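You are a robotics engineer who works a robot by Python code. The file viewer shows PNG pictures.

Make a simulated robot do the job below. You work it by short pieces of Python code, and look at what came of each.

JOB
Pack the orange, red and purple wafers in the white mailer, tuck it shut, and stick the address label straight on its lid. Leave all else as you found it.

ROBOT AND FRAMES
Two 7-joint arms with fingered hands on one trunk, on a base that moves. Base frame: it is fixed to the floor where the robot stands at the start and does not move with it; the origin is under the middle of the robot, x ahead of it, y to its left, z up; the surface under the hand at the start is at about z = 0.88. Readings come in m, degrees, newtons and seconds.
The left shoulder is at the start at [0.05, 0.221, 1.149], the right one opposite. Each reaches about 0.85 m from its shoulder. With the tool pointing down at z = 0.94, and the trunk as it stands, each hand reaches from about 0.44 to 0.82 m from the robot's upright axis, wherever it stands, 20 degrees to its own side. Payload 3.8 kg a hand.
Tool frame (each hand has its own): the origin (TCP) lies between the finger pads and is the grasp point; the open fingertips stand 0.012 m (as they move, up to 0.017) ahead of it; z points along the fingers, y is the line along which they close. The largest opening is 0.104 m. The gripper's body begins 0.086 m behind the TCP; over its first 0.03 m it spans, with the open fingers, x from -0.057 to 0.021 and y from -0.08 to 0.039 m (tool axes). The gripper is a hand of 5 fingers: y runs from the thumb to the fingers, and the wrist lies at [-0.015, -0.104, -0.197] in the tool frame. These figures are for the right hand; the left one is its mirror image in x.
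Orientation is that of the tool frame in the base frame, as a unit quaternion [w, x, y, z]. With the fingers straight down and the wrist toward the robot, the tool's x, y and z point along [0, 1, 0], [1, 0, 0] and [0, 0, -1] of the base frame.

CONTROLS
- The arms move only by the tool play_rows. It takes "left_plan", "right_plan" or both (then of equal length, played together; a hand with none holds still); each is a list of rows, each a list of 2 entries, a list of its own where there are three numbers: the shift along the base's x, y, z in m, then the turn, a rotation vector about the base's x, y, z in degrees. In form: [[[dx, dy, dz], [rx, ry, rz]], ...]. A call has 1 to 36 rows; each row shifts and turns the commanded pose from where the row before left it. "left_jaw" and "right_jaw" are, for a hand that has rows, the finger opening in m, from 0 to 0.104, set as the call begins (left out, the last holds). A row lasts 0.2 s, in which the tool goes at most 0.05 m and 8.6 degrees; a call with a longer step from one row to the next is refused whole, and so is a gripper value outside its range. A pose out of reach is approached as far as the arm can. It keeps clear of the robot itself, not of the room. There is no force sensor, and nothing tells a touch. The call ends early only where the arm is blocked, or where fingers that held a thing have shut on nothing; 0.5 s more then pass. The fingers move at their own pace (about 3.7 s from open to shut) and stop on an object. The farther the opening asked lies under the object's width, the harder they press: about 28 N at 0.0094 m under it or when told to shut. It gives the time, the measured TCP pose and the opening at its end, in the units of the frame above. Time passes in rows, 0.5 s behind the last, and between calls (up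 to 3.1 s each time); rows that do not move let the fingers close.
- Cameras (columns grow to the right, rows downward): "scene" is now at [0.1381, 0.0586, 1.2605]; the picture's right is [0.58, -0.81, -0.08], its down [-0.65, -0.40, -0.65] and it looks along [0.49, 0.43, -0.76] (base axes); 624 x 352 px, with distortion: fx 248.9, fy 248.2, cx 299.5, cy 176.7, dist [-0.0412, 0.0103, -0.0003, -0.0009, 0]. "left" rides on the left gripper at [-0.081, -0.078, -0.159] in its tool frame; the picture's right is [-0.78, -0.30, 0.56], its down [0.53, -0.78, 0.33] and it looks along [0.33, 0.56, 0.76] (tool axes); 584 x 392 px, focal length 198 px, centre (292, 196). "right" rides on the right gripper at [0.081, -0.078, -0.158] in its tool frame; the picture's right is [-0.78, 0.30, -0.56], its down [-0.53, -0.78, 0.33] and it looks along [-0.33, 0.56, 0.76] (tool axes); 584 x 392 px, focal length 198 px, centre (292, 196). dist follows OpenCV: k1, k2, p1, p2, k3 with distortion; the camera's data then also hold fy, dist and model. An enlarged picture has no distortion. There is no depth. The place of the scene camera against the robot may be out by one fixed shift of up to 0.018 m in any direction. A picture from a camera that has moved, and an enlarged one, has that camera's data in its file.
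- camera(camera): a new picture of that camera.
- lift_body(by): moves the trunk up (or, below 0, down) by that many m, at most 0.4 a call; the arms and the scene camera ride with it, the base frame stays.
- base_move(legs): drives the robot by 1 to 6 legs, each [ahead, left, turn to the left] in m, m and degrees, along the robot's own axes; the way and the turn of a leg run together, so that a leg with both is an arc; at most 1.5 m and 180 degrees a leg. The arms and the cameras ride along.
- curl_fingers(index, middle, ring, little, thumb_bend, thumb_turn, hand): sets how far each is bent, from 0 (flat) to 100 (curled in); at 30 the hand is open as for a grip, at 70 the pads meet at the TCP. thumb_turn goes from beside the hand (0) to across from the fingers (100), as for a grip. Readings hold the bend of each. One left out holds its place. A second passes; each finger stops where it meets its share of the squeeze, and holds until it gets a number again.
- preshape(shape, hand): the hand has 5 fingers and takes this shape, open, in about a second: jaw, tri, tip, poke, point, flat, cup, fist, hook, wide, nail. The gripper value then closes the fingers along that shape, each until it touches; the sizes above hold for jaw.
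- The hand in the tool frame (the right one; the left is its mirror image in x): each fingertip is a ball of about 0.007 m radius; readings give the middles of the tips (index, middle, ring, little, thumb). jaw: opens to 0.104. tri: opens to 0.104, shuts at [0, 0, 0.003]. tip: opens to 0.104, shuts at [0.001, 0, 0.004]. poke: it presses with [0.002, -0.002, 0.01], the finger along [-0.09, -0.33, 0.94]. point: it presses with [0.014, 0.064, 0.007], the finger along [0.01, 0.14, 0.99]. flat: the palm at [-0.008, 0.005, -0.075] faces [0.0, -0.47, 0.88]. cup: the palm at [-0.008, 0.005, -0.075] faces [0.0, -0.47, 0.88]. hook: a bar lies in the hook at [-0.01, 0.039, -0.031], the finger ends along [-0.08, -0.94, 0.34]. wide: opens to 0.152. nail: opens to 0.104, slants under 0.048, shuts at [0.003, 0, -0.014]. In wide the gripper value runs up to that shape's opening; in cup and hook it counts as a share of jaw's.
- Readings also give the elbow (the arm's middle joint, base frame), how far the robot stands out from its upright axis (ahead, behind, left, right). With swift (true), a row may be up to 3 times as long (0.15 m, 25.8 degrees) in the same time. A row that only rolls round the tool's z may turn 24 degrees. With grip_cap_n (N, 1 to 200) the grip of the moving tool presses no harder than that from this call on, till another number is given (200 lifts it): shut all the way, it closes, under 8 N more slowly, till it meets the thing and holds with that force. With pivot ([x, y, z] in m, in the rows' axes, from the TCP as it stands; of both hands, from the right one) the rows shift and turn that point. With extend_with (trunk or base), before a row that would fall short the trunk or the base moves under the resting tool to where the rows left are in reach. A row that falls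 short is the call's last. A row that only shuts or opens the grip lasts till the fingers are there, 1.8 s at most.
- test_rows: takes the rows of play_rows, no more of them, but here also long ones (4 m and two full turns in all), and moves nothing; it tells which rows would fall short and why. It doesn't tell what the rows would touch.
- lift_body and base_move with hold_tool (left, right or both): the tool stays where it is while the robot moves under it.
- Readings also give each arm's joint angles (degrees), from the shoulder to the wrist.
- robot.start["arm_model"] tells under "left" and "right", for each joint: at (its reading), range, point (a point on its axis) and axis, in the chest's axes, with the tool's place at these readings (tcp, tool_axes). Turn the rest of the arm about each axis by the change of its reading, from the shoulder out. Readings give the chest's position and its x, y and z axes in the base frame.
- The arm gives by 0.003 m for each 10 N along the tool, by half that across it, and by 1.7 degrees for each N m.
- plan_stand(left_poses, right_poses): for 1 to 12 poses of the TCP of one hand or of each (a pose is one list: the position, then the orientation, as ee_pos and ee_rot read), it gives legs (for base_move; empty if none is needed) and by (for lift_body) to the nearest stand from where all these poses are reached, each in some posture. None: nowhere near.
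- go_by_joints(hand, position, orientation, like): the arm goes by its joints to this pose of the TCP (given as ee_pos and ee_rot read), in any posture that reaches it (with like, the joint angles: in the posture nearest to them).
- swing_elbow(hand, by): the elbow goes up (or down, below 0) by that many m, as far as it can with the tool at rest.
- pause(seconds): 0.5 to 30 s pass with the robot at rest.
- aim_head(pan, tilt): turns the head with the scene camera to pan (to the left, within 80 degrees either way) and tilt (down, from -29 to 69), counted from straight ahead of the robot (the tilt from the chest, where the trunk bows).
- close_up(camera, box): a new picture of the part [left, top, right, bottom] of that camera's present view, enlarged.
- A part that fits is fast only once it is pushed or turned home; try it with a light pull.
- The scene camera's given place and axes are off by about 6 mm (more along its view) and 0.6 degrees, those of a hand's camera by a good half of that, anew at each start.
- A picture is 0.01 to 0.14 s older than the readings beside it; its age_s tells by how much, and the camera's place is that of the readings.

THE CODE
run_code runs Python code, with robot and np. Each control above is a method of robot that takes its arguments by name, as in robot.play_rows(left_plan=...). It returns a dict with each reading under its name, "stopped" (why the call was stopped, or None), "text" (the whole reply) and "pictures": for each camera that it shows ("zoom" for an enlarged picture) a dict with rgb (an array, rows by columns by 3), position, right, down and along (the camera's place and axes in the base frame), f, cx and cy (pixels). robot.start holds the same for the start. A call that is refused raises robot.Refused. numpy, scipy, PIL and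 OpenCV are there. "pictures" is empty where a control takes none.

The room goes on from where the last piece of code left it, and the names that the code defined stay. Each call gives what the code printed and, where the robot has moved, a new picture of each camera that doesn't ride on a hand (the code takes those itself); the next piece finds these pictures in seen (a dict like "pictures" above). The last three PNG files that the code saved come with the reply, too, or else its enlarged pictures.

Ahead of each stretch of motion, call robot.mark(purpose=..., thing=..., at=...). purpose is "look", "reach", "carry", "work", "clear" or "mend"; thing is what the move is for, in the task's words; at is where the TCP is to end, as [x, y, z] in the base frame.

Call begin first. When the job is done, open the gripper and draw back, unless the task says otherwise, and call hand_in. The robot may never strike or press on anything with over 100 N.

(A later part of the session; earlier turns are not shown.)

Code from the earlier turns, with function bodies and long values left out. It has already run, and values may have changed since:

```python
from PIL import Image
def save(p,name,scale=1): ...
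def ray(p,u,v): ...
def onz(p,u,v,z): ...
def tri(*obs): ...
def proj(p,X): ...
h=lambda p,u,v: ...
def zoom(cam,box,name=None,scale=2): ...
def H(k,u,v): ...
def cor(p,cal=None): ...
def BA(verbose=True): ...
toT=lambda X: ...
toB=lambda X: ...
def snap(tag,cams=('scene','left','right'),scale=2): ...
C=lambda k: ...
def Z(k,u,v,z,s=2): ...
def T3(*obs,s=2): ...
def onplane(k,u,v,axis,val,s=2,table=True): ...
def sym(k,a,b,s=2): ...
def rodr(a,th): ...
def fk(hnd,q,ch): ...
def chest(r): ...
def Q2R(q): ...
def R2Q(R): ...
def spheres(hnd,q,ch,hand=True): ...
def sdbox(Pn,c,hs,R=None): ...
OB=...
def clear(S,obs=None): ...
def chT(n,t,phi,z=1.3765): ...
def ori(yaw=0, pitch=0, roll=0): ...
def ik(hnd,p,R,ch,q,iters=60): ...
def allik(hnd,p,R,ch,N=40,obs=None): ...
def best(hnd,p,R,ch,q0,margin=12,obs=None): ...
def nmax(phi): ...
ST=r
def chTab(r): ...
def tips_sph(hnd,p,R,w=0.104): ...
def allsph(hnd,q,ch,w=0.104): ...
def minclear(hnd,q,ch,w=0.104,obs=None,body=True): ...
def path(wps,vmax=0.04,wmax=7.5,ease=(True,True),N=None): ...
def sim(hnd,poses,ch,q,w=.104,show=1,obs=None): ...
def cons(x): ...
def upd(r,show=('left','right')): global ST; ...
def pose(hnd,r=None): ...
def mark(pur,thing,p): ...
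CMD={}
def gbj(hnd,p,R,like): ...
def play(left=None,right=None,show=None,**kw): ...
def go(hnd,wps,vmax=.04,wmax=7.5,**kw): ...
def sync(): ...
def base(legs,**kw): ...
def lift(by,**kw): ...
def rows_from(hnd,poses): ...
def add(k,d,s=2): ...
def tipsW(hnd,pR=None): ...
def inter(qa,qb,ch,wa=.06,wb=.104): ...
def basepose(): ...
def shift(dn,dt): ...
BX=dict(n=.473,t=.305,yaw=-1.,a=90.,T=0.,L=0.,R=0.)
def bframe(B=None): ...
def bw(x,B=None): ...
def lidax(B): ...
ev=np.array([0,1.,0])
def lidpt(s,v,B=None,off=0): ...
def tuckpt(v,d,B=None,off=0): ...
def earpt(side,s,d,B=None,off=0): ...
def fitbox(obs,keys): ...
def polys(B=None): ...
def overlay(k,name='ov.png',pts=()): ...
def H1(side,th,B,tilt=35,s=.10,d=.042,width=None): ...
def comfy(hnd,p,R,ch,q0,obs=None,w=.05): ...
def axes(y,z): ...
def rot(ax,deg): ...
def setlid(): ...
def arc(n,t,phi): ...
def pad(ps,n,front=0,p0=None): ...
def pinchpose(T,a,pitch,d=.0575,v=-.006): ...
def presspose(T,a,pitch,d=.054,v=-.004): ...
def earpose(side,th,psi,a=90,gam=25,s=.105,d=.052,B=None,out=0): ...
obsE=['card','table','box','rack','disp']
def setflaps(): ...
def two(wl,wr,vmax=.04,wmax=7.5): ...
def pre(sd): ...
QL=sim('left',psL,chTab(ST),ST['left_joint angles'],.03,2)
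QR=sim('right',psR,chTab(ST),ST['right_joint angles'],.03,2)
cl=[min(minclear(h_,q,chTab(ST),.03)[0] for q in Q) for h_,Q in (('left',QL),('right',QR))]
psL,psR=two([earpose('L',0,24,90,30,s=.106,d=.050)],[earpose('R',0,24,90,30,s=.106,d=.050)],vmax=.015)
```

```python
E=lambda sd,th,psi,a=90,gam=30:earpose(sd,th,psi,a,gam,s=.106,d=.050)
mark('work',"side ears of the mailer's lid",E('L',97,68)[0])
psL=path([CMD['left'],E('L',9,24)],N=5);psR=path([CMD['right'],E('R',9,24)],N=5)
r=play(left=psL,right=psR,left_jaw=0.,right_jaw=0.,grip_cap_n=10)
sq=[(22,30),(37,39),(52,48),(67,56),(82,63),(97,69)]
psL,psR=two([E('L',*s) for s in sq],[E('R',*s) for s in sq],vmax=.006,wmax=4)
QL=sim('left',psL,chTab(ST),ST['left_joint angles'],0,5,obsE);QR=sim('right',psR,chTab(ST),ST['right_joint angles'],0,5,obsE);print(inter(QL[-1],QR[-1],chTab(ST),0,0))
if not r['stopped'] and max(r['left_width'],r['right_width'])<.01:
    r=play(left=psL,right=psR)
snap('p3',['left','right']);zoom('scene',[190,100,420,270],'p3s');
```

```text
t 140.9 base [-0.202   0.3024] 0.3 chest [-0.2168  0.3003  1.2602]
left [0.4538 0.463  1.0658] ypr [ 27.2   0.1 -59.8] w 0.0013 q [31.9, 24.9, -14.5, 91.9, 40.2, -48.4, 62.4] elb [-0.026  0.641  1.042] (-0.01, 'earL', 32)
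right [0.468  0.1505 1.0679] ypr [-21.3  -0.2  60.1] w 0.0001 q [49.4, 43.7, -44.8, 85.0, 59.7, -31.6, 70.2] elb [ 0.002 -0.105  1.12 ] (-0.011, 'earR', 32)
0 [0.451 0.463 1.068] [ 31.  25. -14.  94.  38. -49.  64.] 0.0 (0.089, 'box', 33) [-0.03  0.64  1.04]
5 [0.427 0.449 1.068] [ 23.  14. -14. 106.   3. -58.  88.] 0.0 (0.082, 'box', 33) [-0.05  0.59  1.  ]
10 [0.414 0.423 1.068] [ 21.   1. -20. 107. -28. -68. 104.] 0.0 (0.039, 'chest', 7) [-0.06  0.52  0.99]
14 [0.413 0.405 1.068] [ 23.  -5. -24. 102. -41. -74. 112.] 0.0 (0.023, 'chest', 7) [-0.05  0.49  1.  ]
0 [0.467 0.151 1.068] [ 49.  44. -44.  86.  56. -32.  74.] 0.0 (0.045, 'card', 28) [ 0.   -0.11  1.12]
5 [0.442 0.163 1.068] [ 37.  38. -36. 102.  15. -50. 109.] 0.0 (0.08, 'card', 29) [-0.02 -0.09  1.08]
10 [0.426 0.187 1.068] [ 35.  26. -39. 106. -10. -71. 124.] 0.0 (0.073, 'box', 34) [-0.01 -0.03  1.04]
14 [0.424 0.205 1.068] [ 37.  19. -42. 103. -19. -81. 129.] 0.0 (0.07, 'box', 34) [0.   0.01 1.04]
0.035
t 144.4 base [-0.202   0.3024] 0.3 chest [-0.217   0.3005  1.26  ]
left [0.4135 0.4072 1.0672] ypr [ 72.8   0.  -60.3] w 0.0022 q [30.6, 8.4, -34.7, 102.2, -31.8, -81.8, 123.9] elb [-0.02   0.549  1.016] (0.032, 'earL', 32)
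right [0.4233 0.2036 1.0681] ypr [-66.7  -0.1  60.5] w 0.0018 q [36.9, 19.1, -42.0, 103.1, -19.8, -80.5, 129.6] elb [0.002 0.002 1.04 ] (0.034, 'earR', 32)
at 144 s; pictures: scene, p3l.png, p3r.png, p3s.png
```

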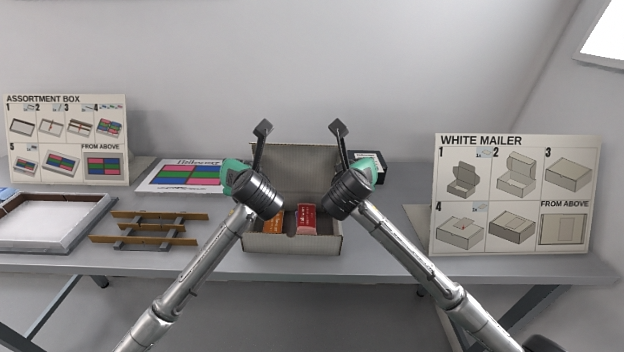

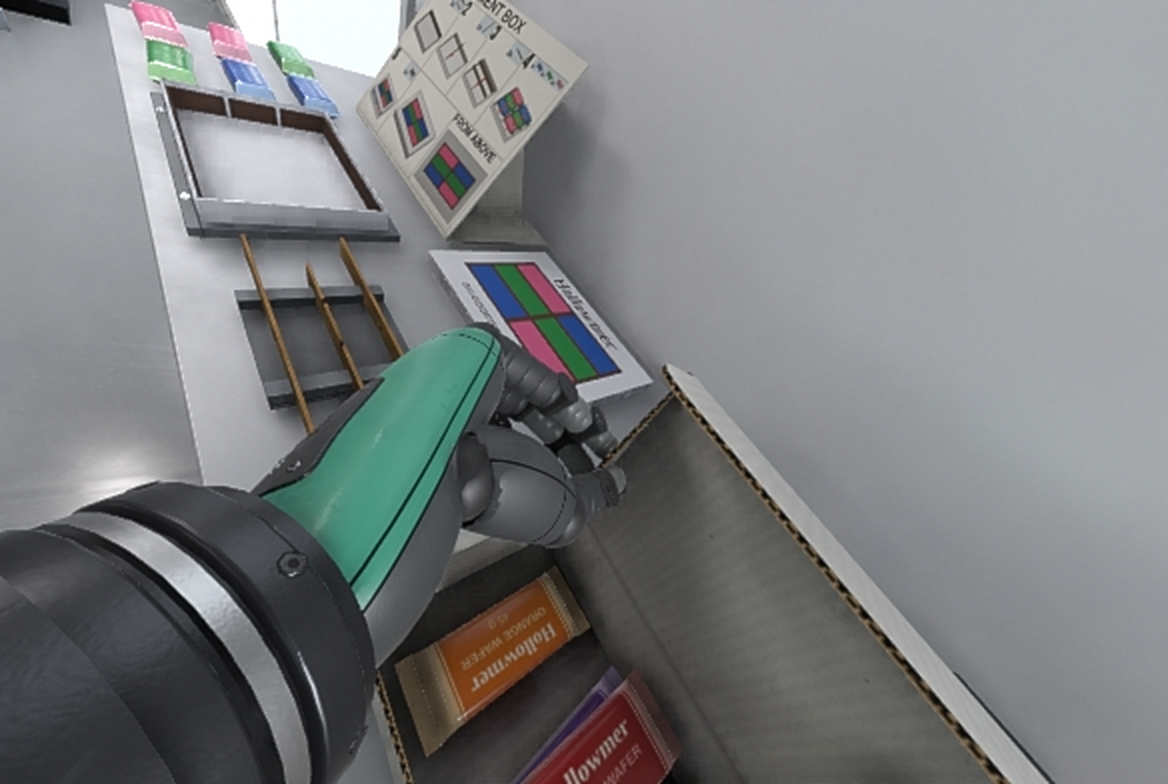

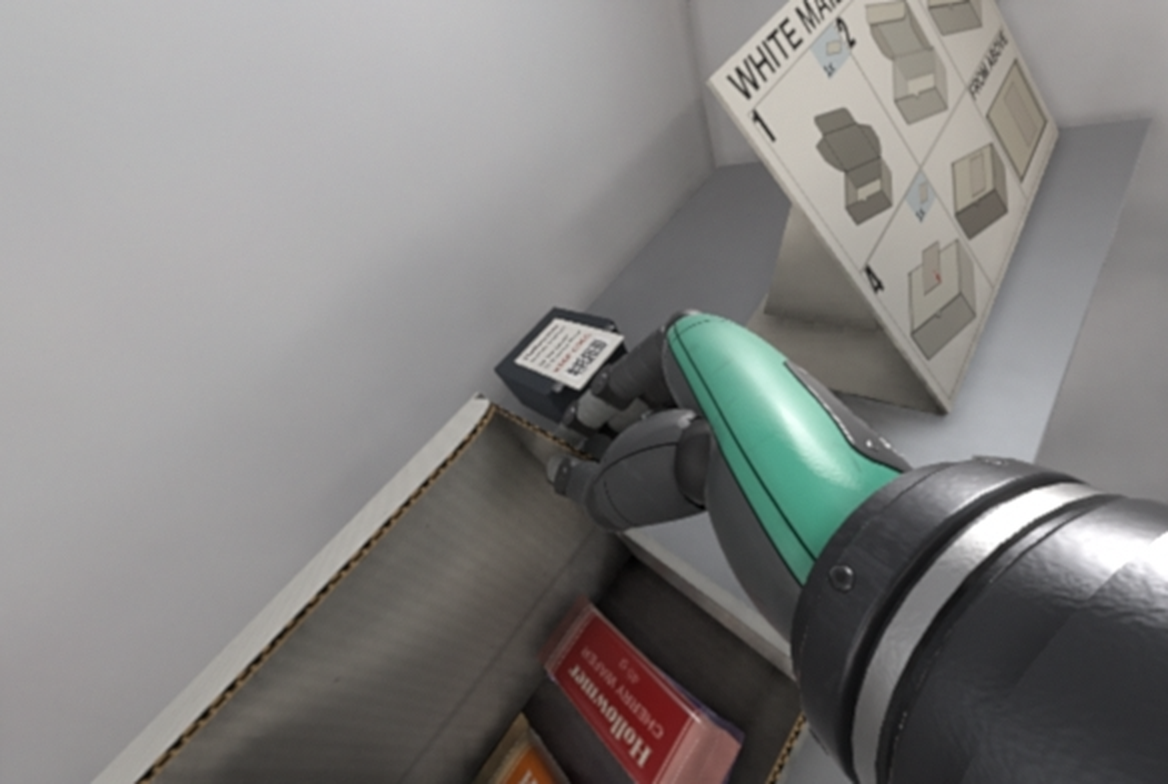

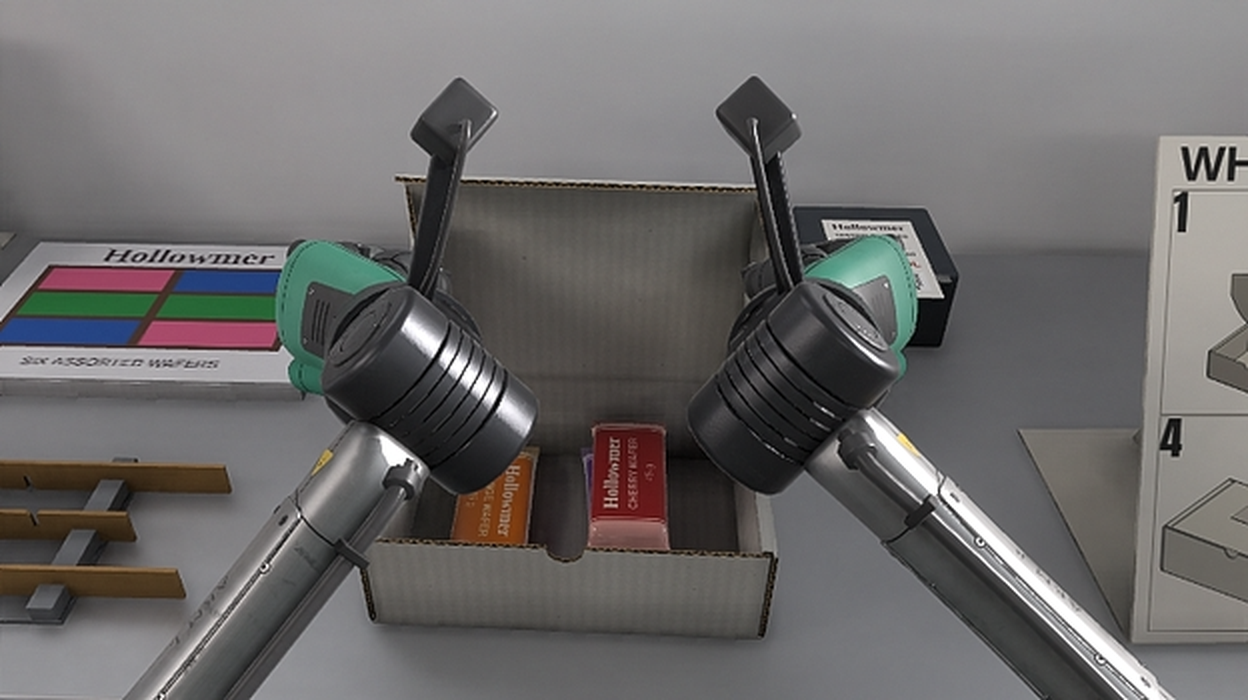

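```python
fitbox({'p3s':dict(FRt=(778,557),FLb=(372,622),FRb=(762,639),edge=(600,183),edge2=(410,179)),'p3l':dict(edge=(850,600),edge2=(975,750)),'p3r':dict(edge=(300,610),edge2=(160,760))},['n','t','yaw','a'])
print(Z('p3s',565,548,.96),Z('p3s',400,542,.96),Z('p3s',700,552,.96))
def earangles():
    o,Rb=bframe();es,ei=lidax(BX)
    for h_,sd,sg in (('left','L',1),('right','R',-1)):
        tw=tipsW(h_);c=((tw[4]+tw[:2].mean(0))/2-o)@Rb
        s,dv,di=c@es,sg*c[1]-.105,c@ei
        BX[sd]=float(np.degrees(np.arctan2(di,dv)));print(sd,'s',round(s,4),'d',round(np.hypot(dv,di),4),'th',round(BX[sd],1),ST[h_+'_bend'])
earangles()
overlay('p3l','ov1.png');overlay('p3r','ov2.png');overlay('p3s','ov3.png')
```

```text
{'n': 0.4637, 't': 0.3219, 'yaw': -1.5, 'a': 91.9, 'T': 65.2, 'L': 0.0, 'R': 0.0} res mm [ 0.6  1.3  1.3  0.7  0.1 11.1 11.1  3.5  2.9]
[0.312  0.3258 0.96  ] [0.3141 0.4192 0.96  ] [0.311  0.2499 0.96  ]
L s 0.1038 d 0.0576 th 112.2 [67.0, 70.0, 71.0, 71.0, 69.0, 100.0]
R s 0.1045 d 0.0408 th 70.5 [68.0, 71.0, 66.0, 71.0, 69.0, 100.0]
at 144 s; pictures: ov1.png, ov2.png, ov3.png
```

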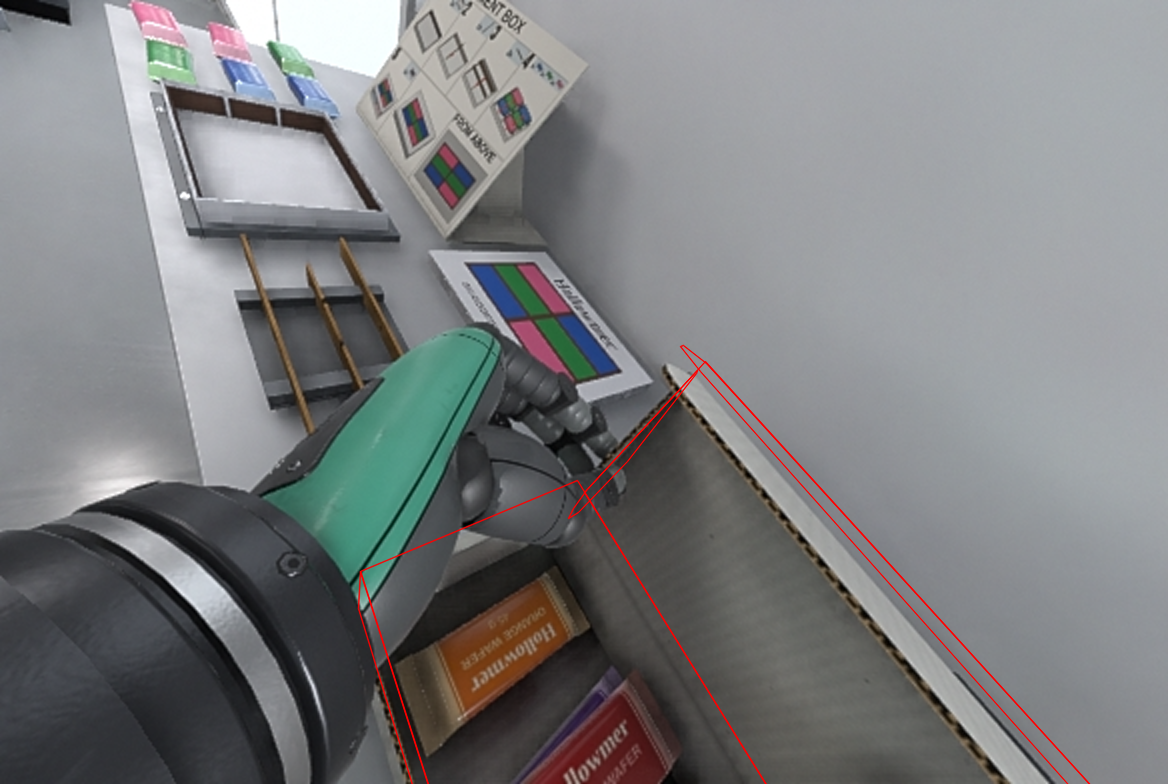

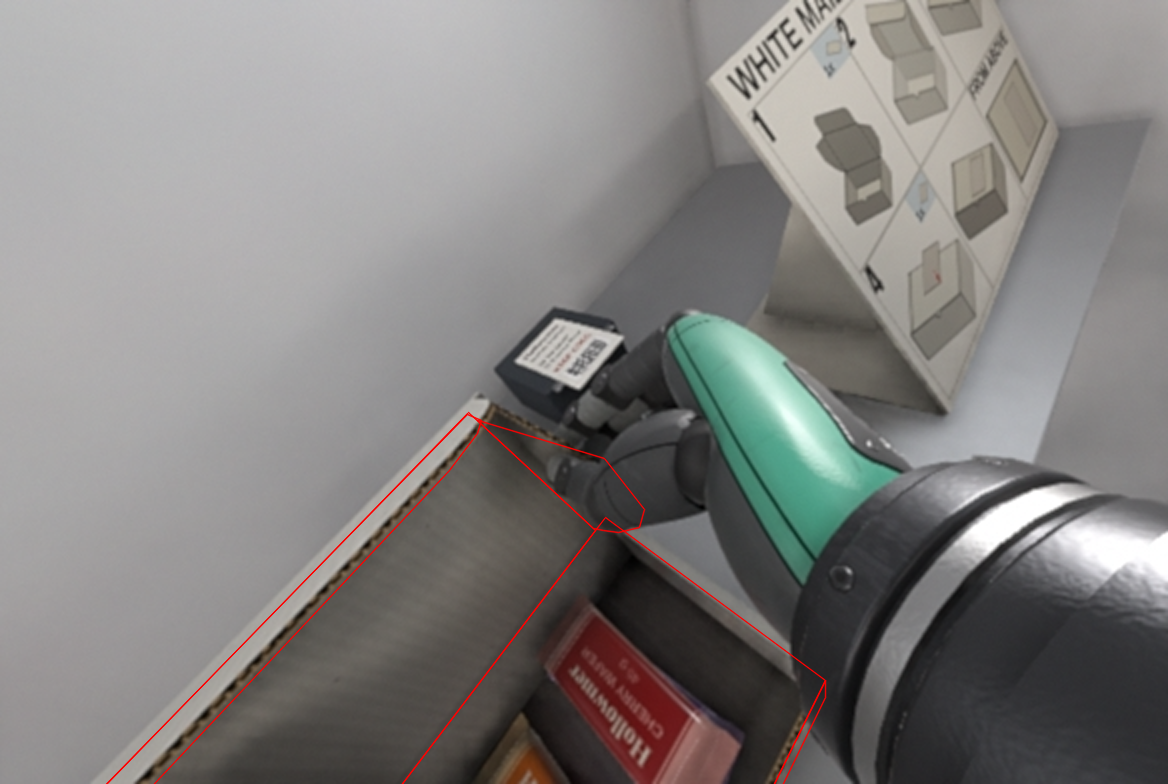

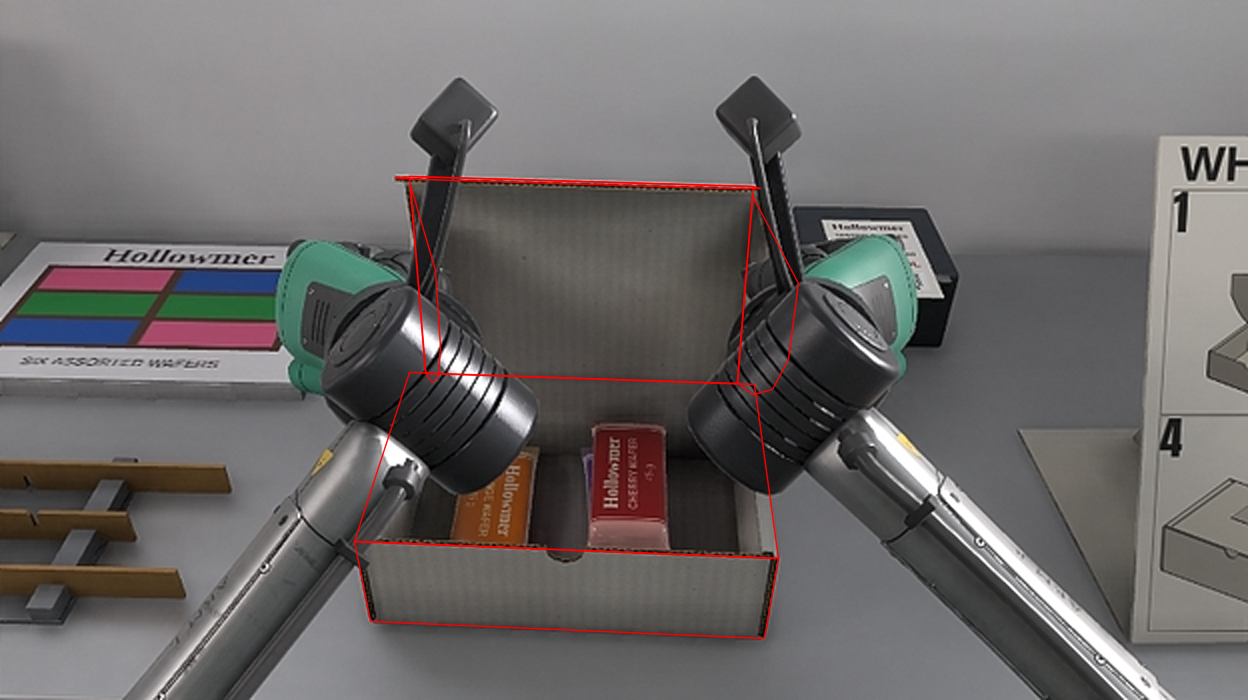

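```python
def rel(h_,d,yaw=0,pitch=0):
    p,R=CMD[h_];return p+np.array(d,float),rot([0,1,0],pitch)@rot([0,0,1],yaw)@R
psL,psR=two([rel('left',[-.002,.009,0],-12)],[rel('right',[-.002,.017,0],-14)],vmax=.004,wmax=3)
QL=sim('left',psL,chTab(ST),ST['left_joint angles'],0,9,obsE);QR=sim('right',psR,chTab(ST),ST['right_joint angles'],0,9,obsE);g=inter(QL[-1],QR[-1],chTab(ST),0,0);print(g)
if g>.008:r=play(left=psL,right=psR)
snap('p4',['left','right']);zoom('scene',[190,100,420,270],'p4s');
```

```text
0 [0.413 0.405 1.068] [ 30.   9. -34. 103. -30. -81. 123.] 0.0 (0.07, 'box', 34) [-0.02  0.55  1.01]
6 [0.411 0.414 1.068] [ 28.  16. -31. 108. -18. -72. 116.] 0.0 (0.072, 'box', 34) [-0.03  0.59  1.01]
0 [0.424 0.207 1.068] [ 38.  18. -42. 102. -20. -82. 130.] 0.0 (0.07, 'box', 34) [0.01 0.01 1.04]
6 [0.422 0.222 1.068] [ 41.   8. -46.  93. -31. -93. 136.] 0.0 (0.07, 'box', 34) [0.02 0.06 1.04]
0.026
t 146.1 base [-0.202   0.3024] 0.3 chest [-0.2169  0.3005  1.2603]
left [0.4107 0.417  1.0675] ypr [ 61.   0. -60.] w 0.0018 q [28.5, 17.2, -32.1, 108.0, -18.1, -72.8, 117.6] elb [-0.034  0.594  1.018] (0.033, 'earL', 32)
right [0.4199 0.2177 1.0677] ypr [-80.7  -0.2  60.2] w 0.0014 q [41.2, 8.8, -46.0, 93.7, -30.6, -94.0, 137.0] elb [0.022 0.057 1.045] (0.037, 'tuck', 30)
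at 146 s; pictures: scene, p4l.png, p4r.png, p4s.png
```

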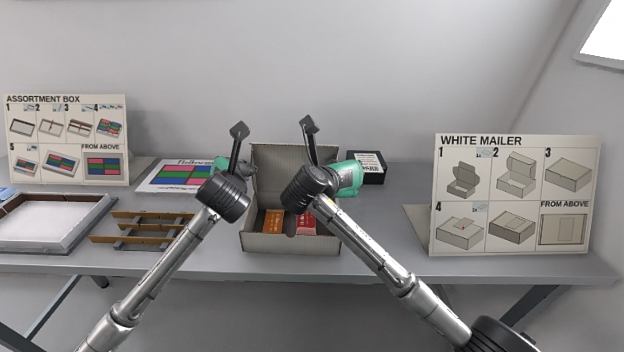

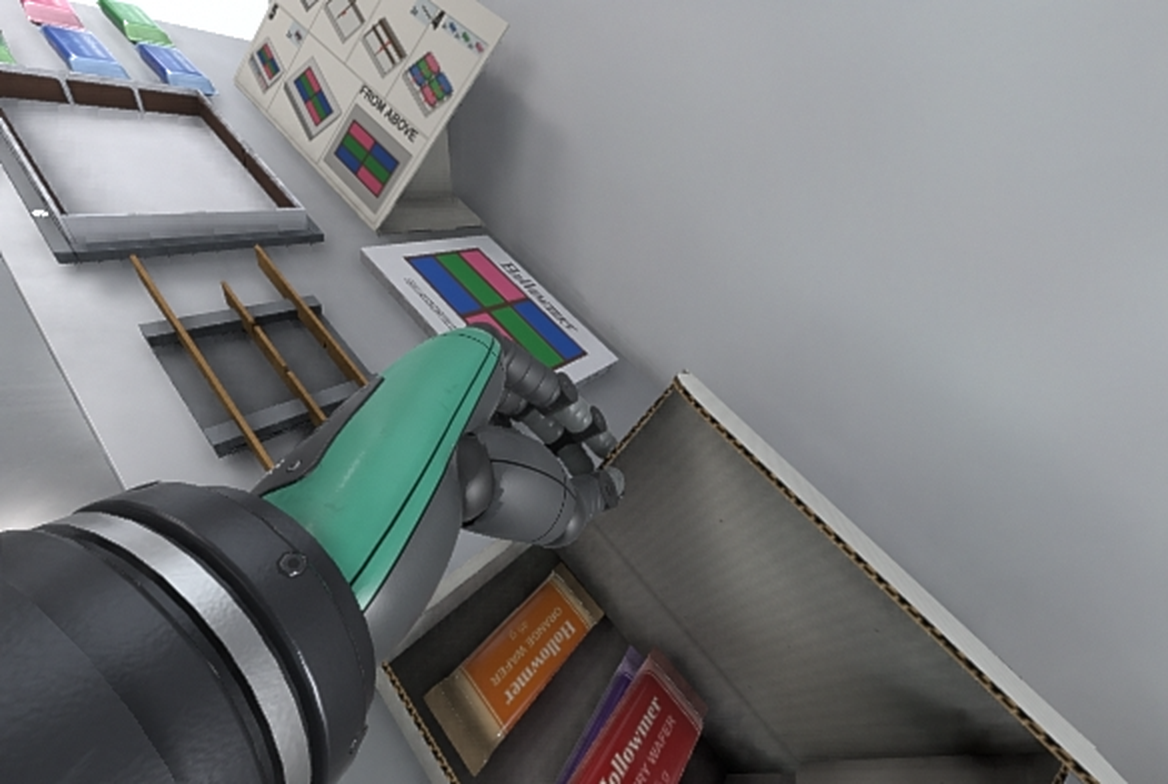

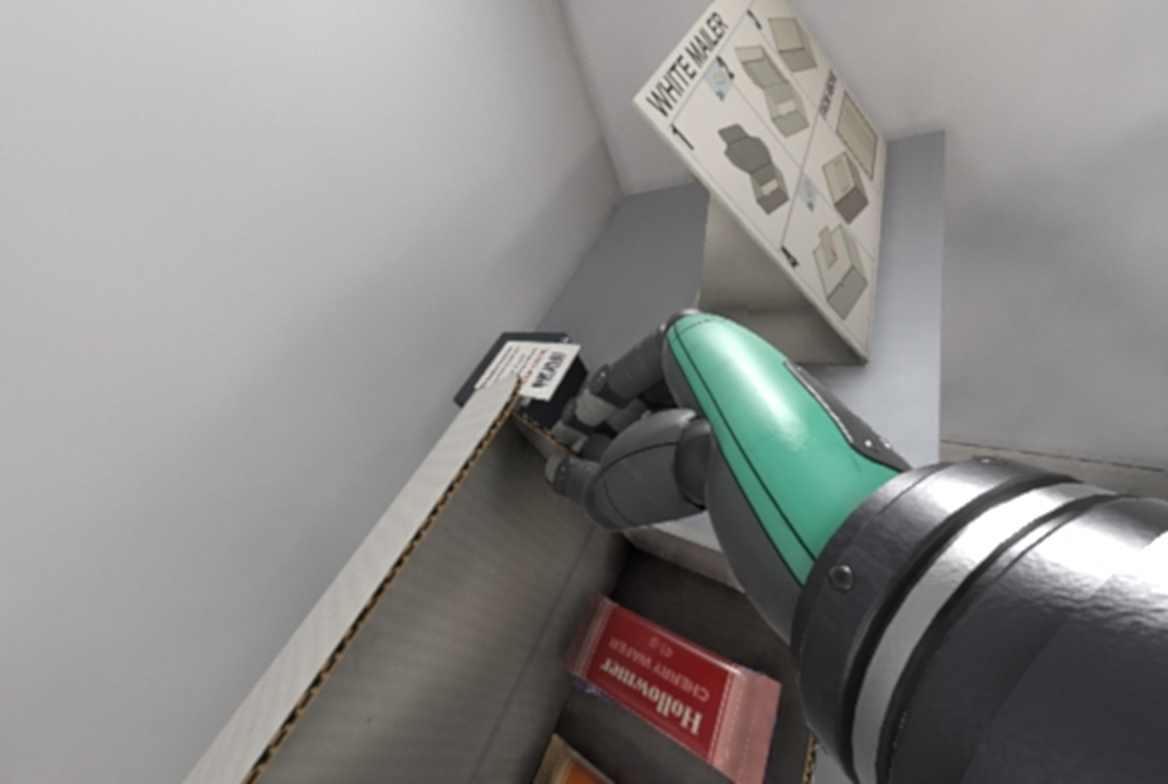

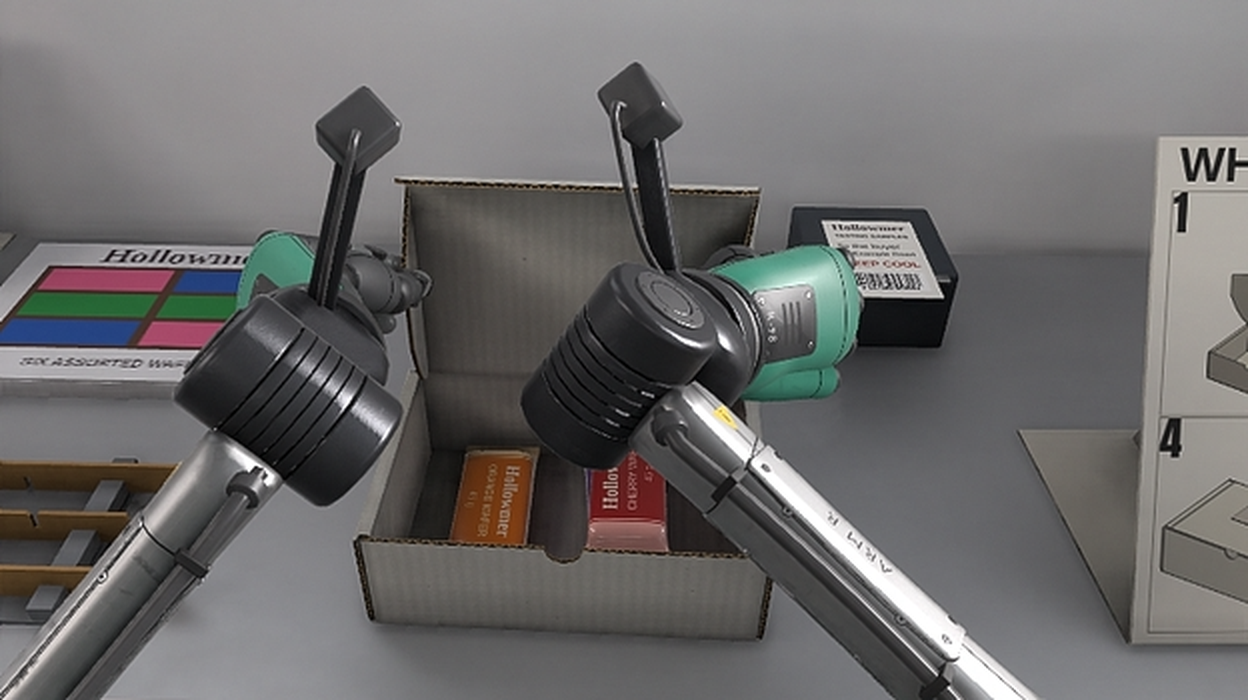

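```python
fitbox({'p4s':dict(FLt=(353,541),FLb=(371,622),FRb=(761,639),edge=(600,184),edge2=(410,180))},['n','t','yaw','a'])
earangles()
zoom('scene',[238,138,275,215],'z1');zoom('scene',[318,138,355,175],'z2')
for sd in 'LR':
    for th in (80,90,100,110):print(sd,th,[proj(C('z1' if sd=='L' else 'z2'),toB(earpt(sd,s,d,dict(BX,**{sd:th}))))[0].round()*2 for s,d in [(.142,.003),(.12,.066),(.066,.065),(.003,.0)]])
```

```text
{'n': 0.4638, 't': 0.322, 'yaw': -1.6, 'a': 91.9, 'T': 65.2, 'L': 112.2, 'R': 70.5} res mm [0.2 1.1 1.2 0.5 0.5]
L s 0.1029 d 0.059 th 102.8 [66.0, 70.0, 71.0, 71.0, 69.0, 100.0]
R s 0.105 d 0.0417 th 89.0 [67.0, 70.0, 66.0, 71.0, 69.0, 100.0]
L 80 [array([586.,  70.]), array([500., 254.]), array([520., 426.]), array([622., 472.])]
L 90 [array([588.,  70.]), array([544., 258.]), array([560., 428.]), array([622., 472.])]
L 100 [array([588.,  70.]), array([588., 258.]), array([604., 428.]), array([622., 472.])]
L 110 [array([590.,  70.]), array([634., 254.]), array([646., 424.]), array([622., 472.])]
R 80 [array([638., 194.]), array([758., 594.]), array([718., 950.]), array([ 562., 1036.])]
R 90 [array([634., 194.]), array([664., 596.]), array([630., 952.]), array([ 562., 1036.])]
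R 100 [array([630., 194.]), array([568., 588.]), array([540., 944.]), array([ 562., 1036.])]
R 110 [array([626., 194.]), array([474., 572.]), array([454., 928.]), array([ 562., 1036.])]
at 146 s; pictures: z1.png, z2.png
```

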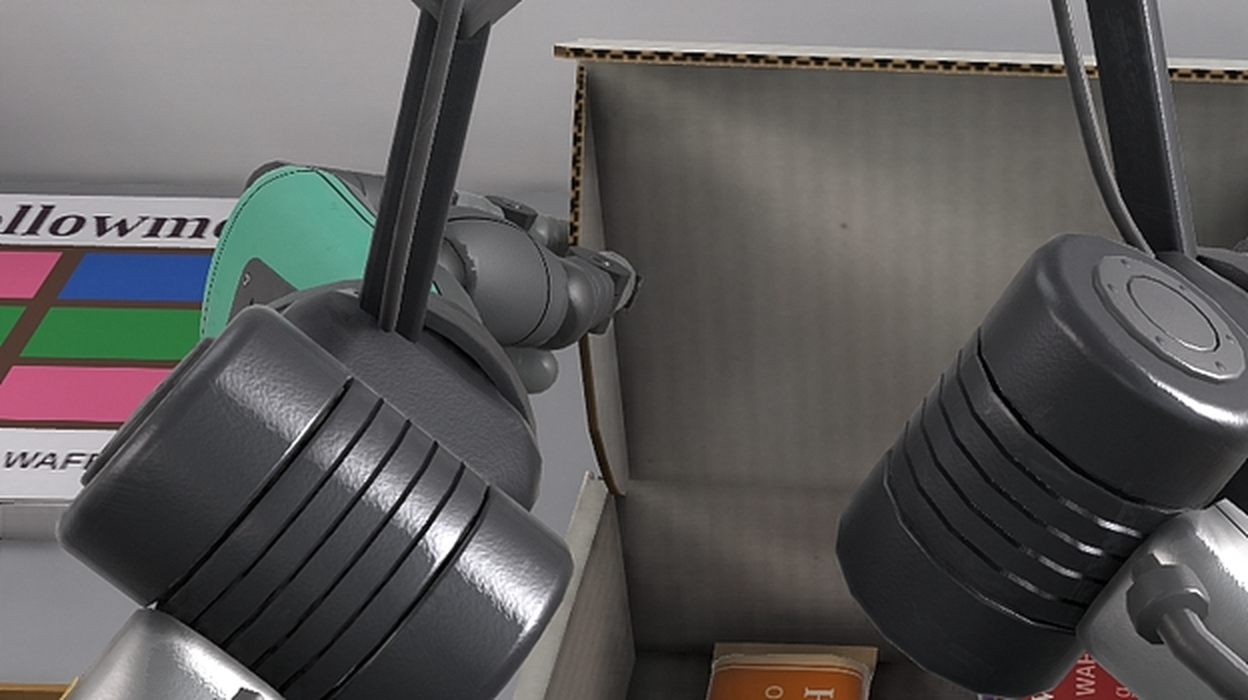

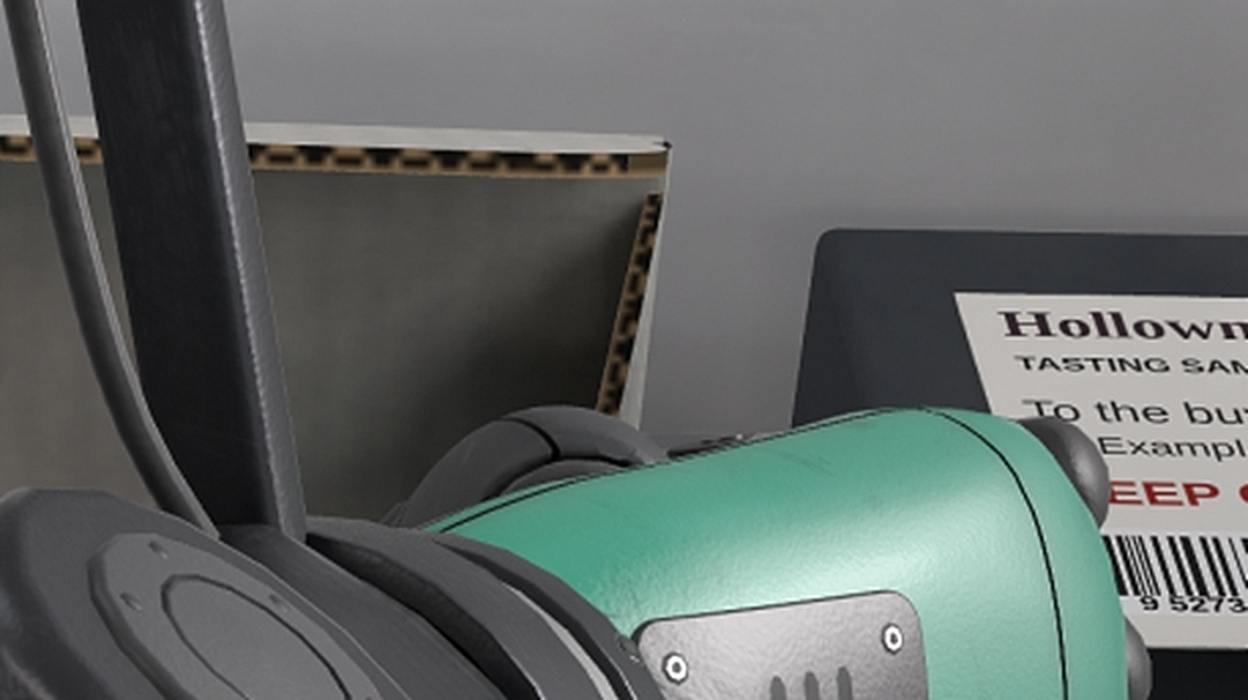

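```python
BX['L'],BX['R']=98.,102.
def lidmove(h_,a,pitch):
    sd,d=('L',.054) if h_=='left' else ('R',.047)
    return rel(h_,earpt(sd,.104,d,dict(BX,a=a))-earpt(sd,.104,d),0,pitch)
sq=[(84,-2),(76,-4),(68,-7),(60,-10),(52,-13)]
psL,psR=two([lidmove('left',*s) for s in sq],[lidmove('right',*s) for s in sq],vmax=.007,wmax=3)
a0=BX['a'];BX['a']=52;setflaps()
QL=sim('left',psL,chTab(ST),ST['left_joint angles'],0,99,obsE);QR=sim('right',psR,chTab(ST),ST['right_joint angles'],0,99,obsE);g=inter(QL[-1],QR[-1],chTab(ST),0,0);print(g)
print(minclear('left',QL[-1],chTab(ST),0,['tuck'],False),minclear('right',QR[-1],chTab(ST),0,['tuck'],False));BX['a']=a0
print(tipsW('left',psL[-1]),tipsW('right',psR[-1]))
mark('work',"mailer's lid",psL[-1][0])
if g>.008:r=play(left=psL,right=psR)
snap('p5',['left','right']);zoom('scene',[190,110,420,280],'p5s');
```

```text
0 [0.409 0.414 1.066] [ 28.  18. -32. 109. -18. -72. 117.] 0.0 (0.069, 'box', 34) [-0.03  0.6   1.01]
13 [0.355 0.415 1.011] [ 11.  23. -36. 113. -42. -57. 138.] 0.0 (0.007, 'box', 34) [-0.12  0.62  0.99]
0 [0.419 0.222 1.067] [ 41.   9. -46.  94. -31. -94. 137.] 0.0 (0.069, 'box', 34) [0.02 0.06 1.04]
13 [0.364 0.224 1.016] [ 30.  15. -55. 100. -46. -90. 155.] 0.0 (0.011, 'box', 34) [-0.03  0.03  1.01]
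0.033
(0.015, 'tuck', 30) (0.005, 'tuck', 31)
[[0.3657 0.4203 1.0159]
 [0.3591 0.4222 1.0007]
 [0.3525 0.4267 0.9863]
 [0.3368 0.4345 0.9751]
 [0.3527 0.4062 1.0092]] [[0.371  0.217  1.0208]
 [0.3646 0.2166 1.0058]
 [0.3572 0.2087 0.9911]
 [0.3411 0.2148 0.9794]
 [0.3662 0.231  1.0171]]
t 149.2 base [-0.202   0.3024] 0.3 chest [-0.2195  0.3009  1.26  ]
left [0.3533 0.4173 1.0117] ypr [ 61.5  -6.2 -71.8] w 0.0009 q [10.6, 22.5, -35.6, 112.8, -42.9, -57.9, 138.3] elb [-0.117  0.618  0.989] (-0.009, 'earL', 32)
right [0.3609 0.2214 1.0195] ypr [-80.9  -1.9  73.5] w 0.0009 q [29.3, 15.3, -55.1, 100.3, -46.8, -90.5, 155.5] elb [-0.03   0.028  1.01 ] (-0.011, 'earR', 35)
at 149 s; pictures: scene, p5l.png, p5r.png, p5s.png
```

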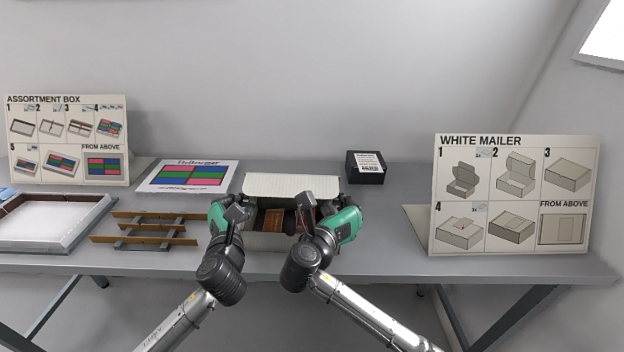

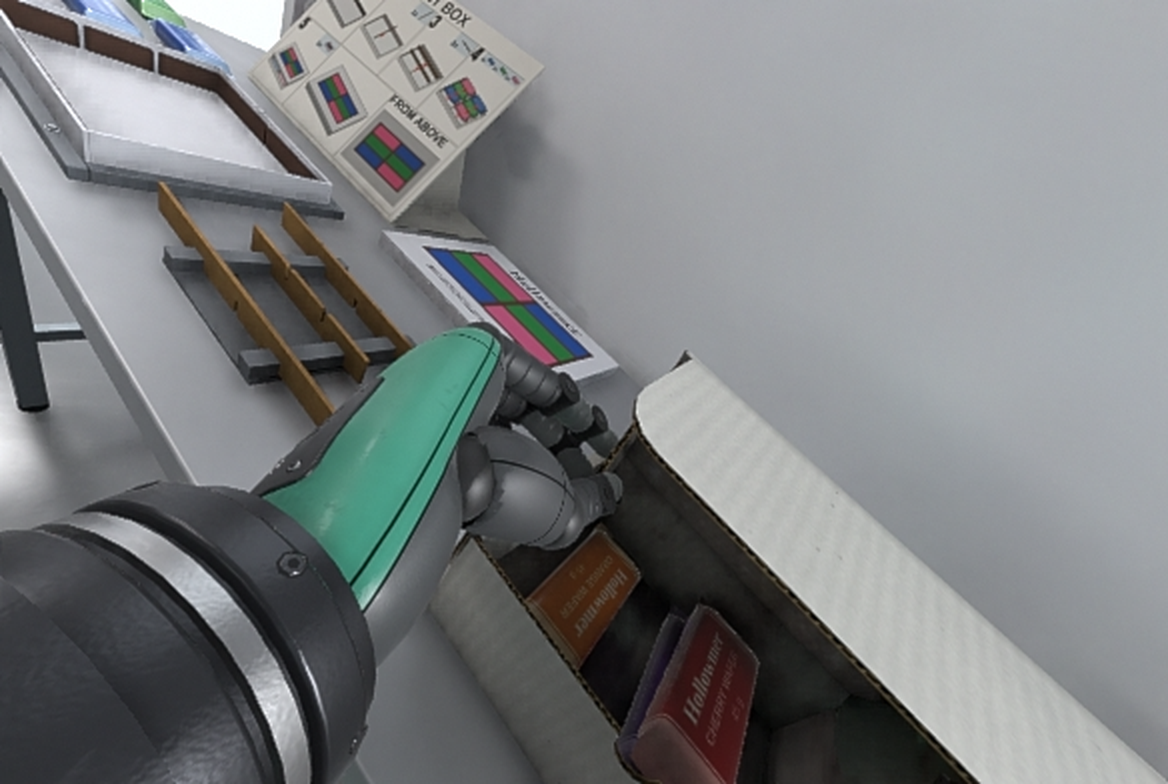

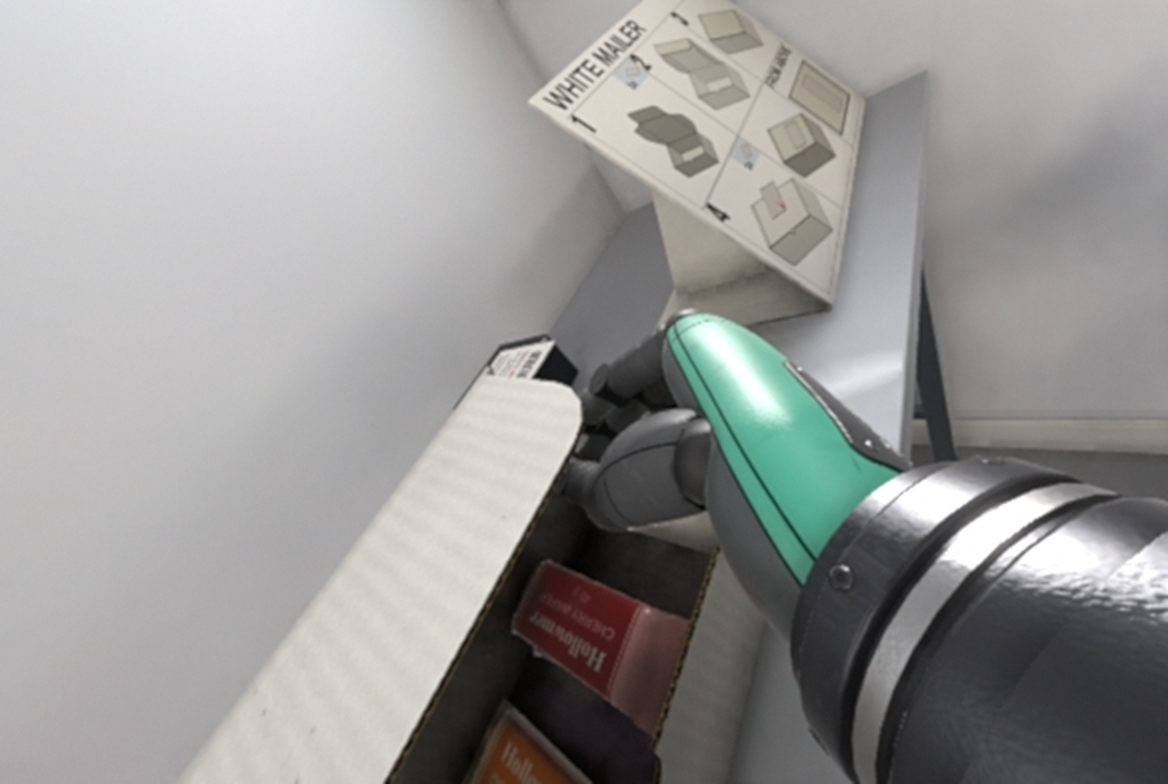

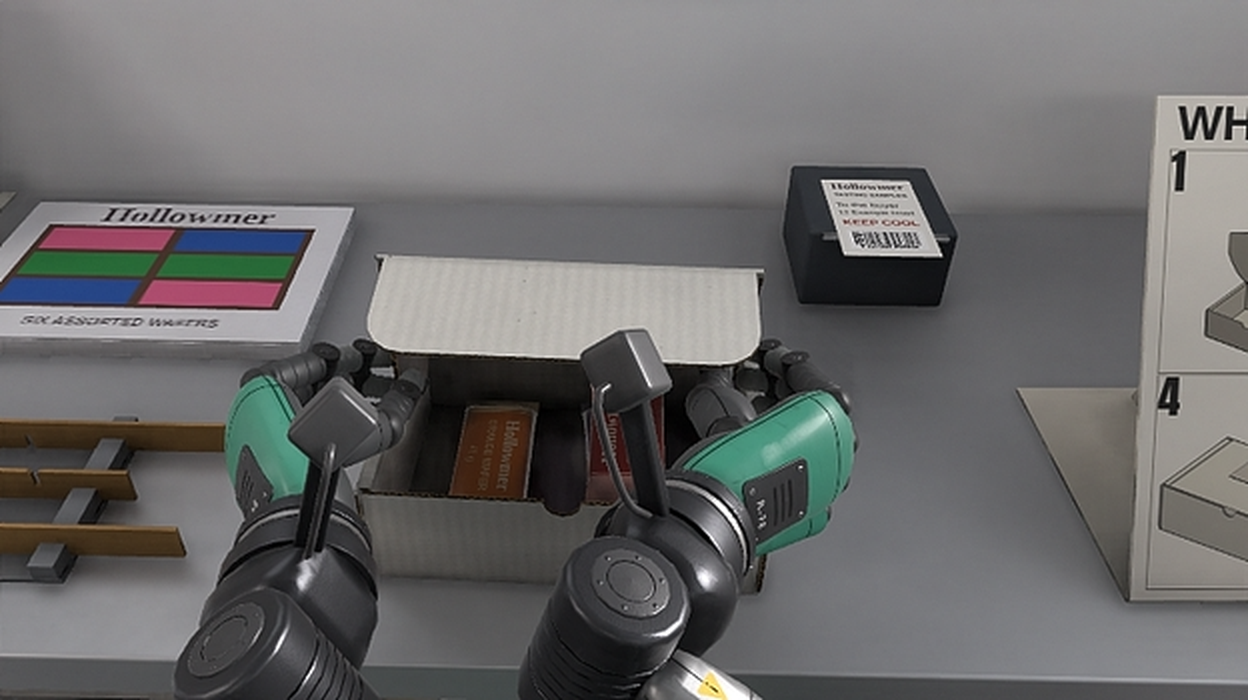

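```python
BX['a']=52
fitbox({'p5s':dict(FLt=(353,491),FRb=(761,593),lidL=(376,256),lidR=(765,269),edge=(500,357))},['n','t','yaw','a','T']);setflaps();earangles()
def zb(cam,box,name,g=.5):
    p=zoom(cam,box,name);Image.open(name+'.png').point(lambda v:min(255,int(255*(v/255)**g))).save(name+'.png')
zb('left',[350,300,490,392],'z1');zb('scene',[240,190,300,240],'z2');zb('right',[265,235,375,310],'z3')
```

```text
{'n': 0.4678, 't': 0.3216, 'yaw': -2.2, 'a': 53.6, 'T': 64.0, 'L': 98.0, 'R': 102.0} res mm [0.7 0.7 0.8 0.7 0. ]
L s 0.1086 d 0.0666 th 104.6 [66.0, 71.0, 71.0, 71.0, 69.0, 100.0]
R s 0.106 d 0.046 th 92.4 [67.0, 71.0, 66.0, 71.0, 69.0, 100.0]
at 149 s; pictures: z1.png, z2.png, z3.png
```

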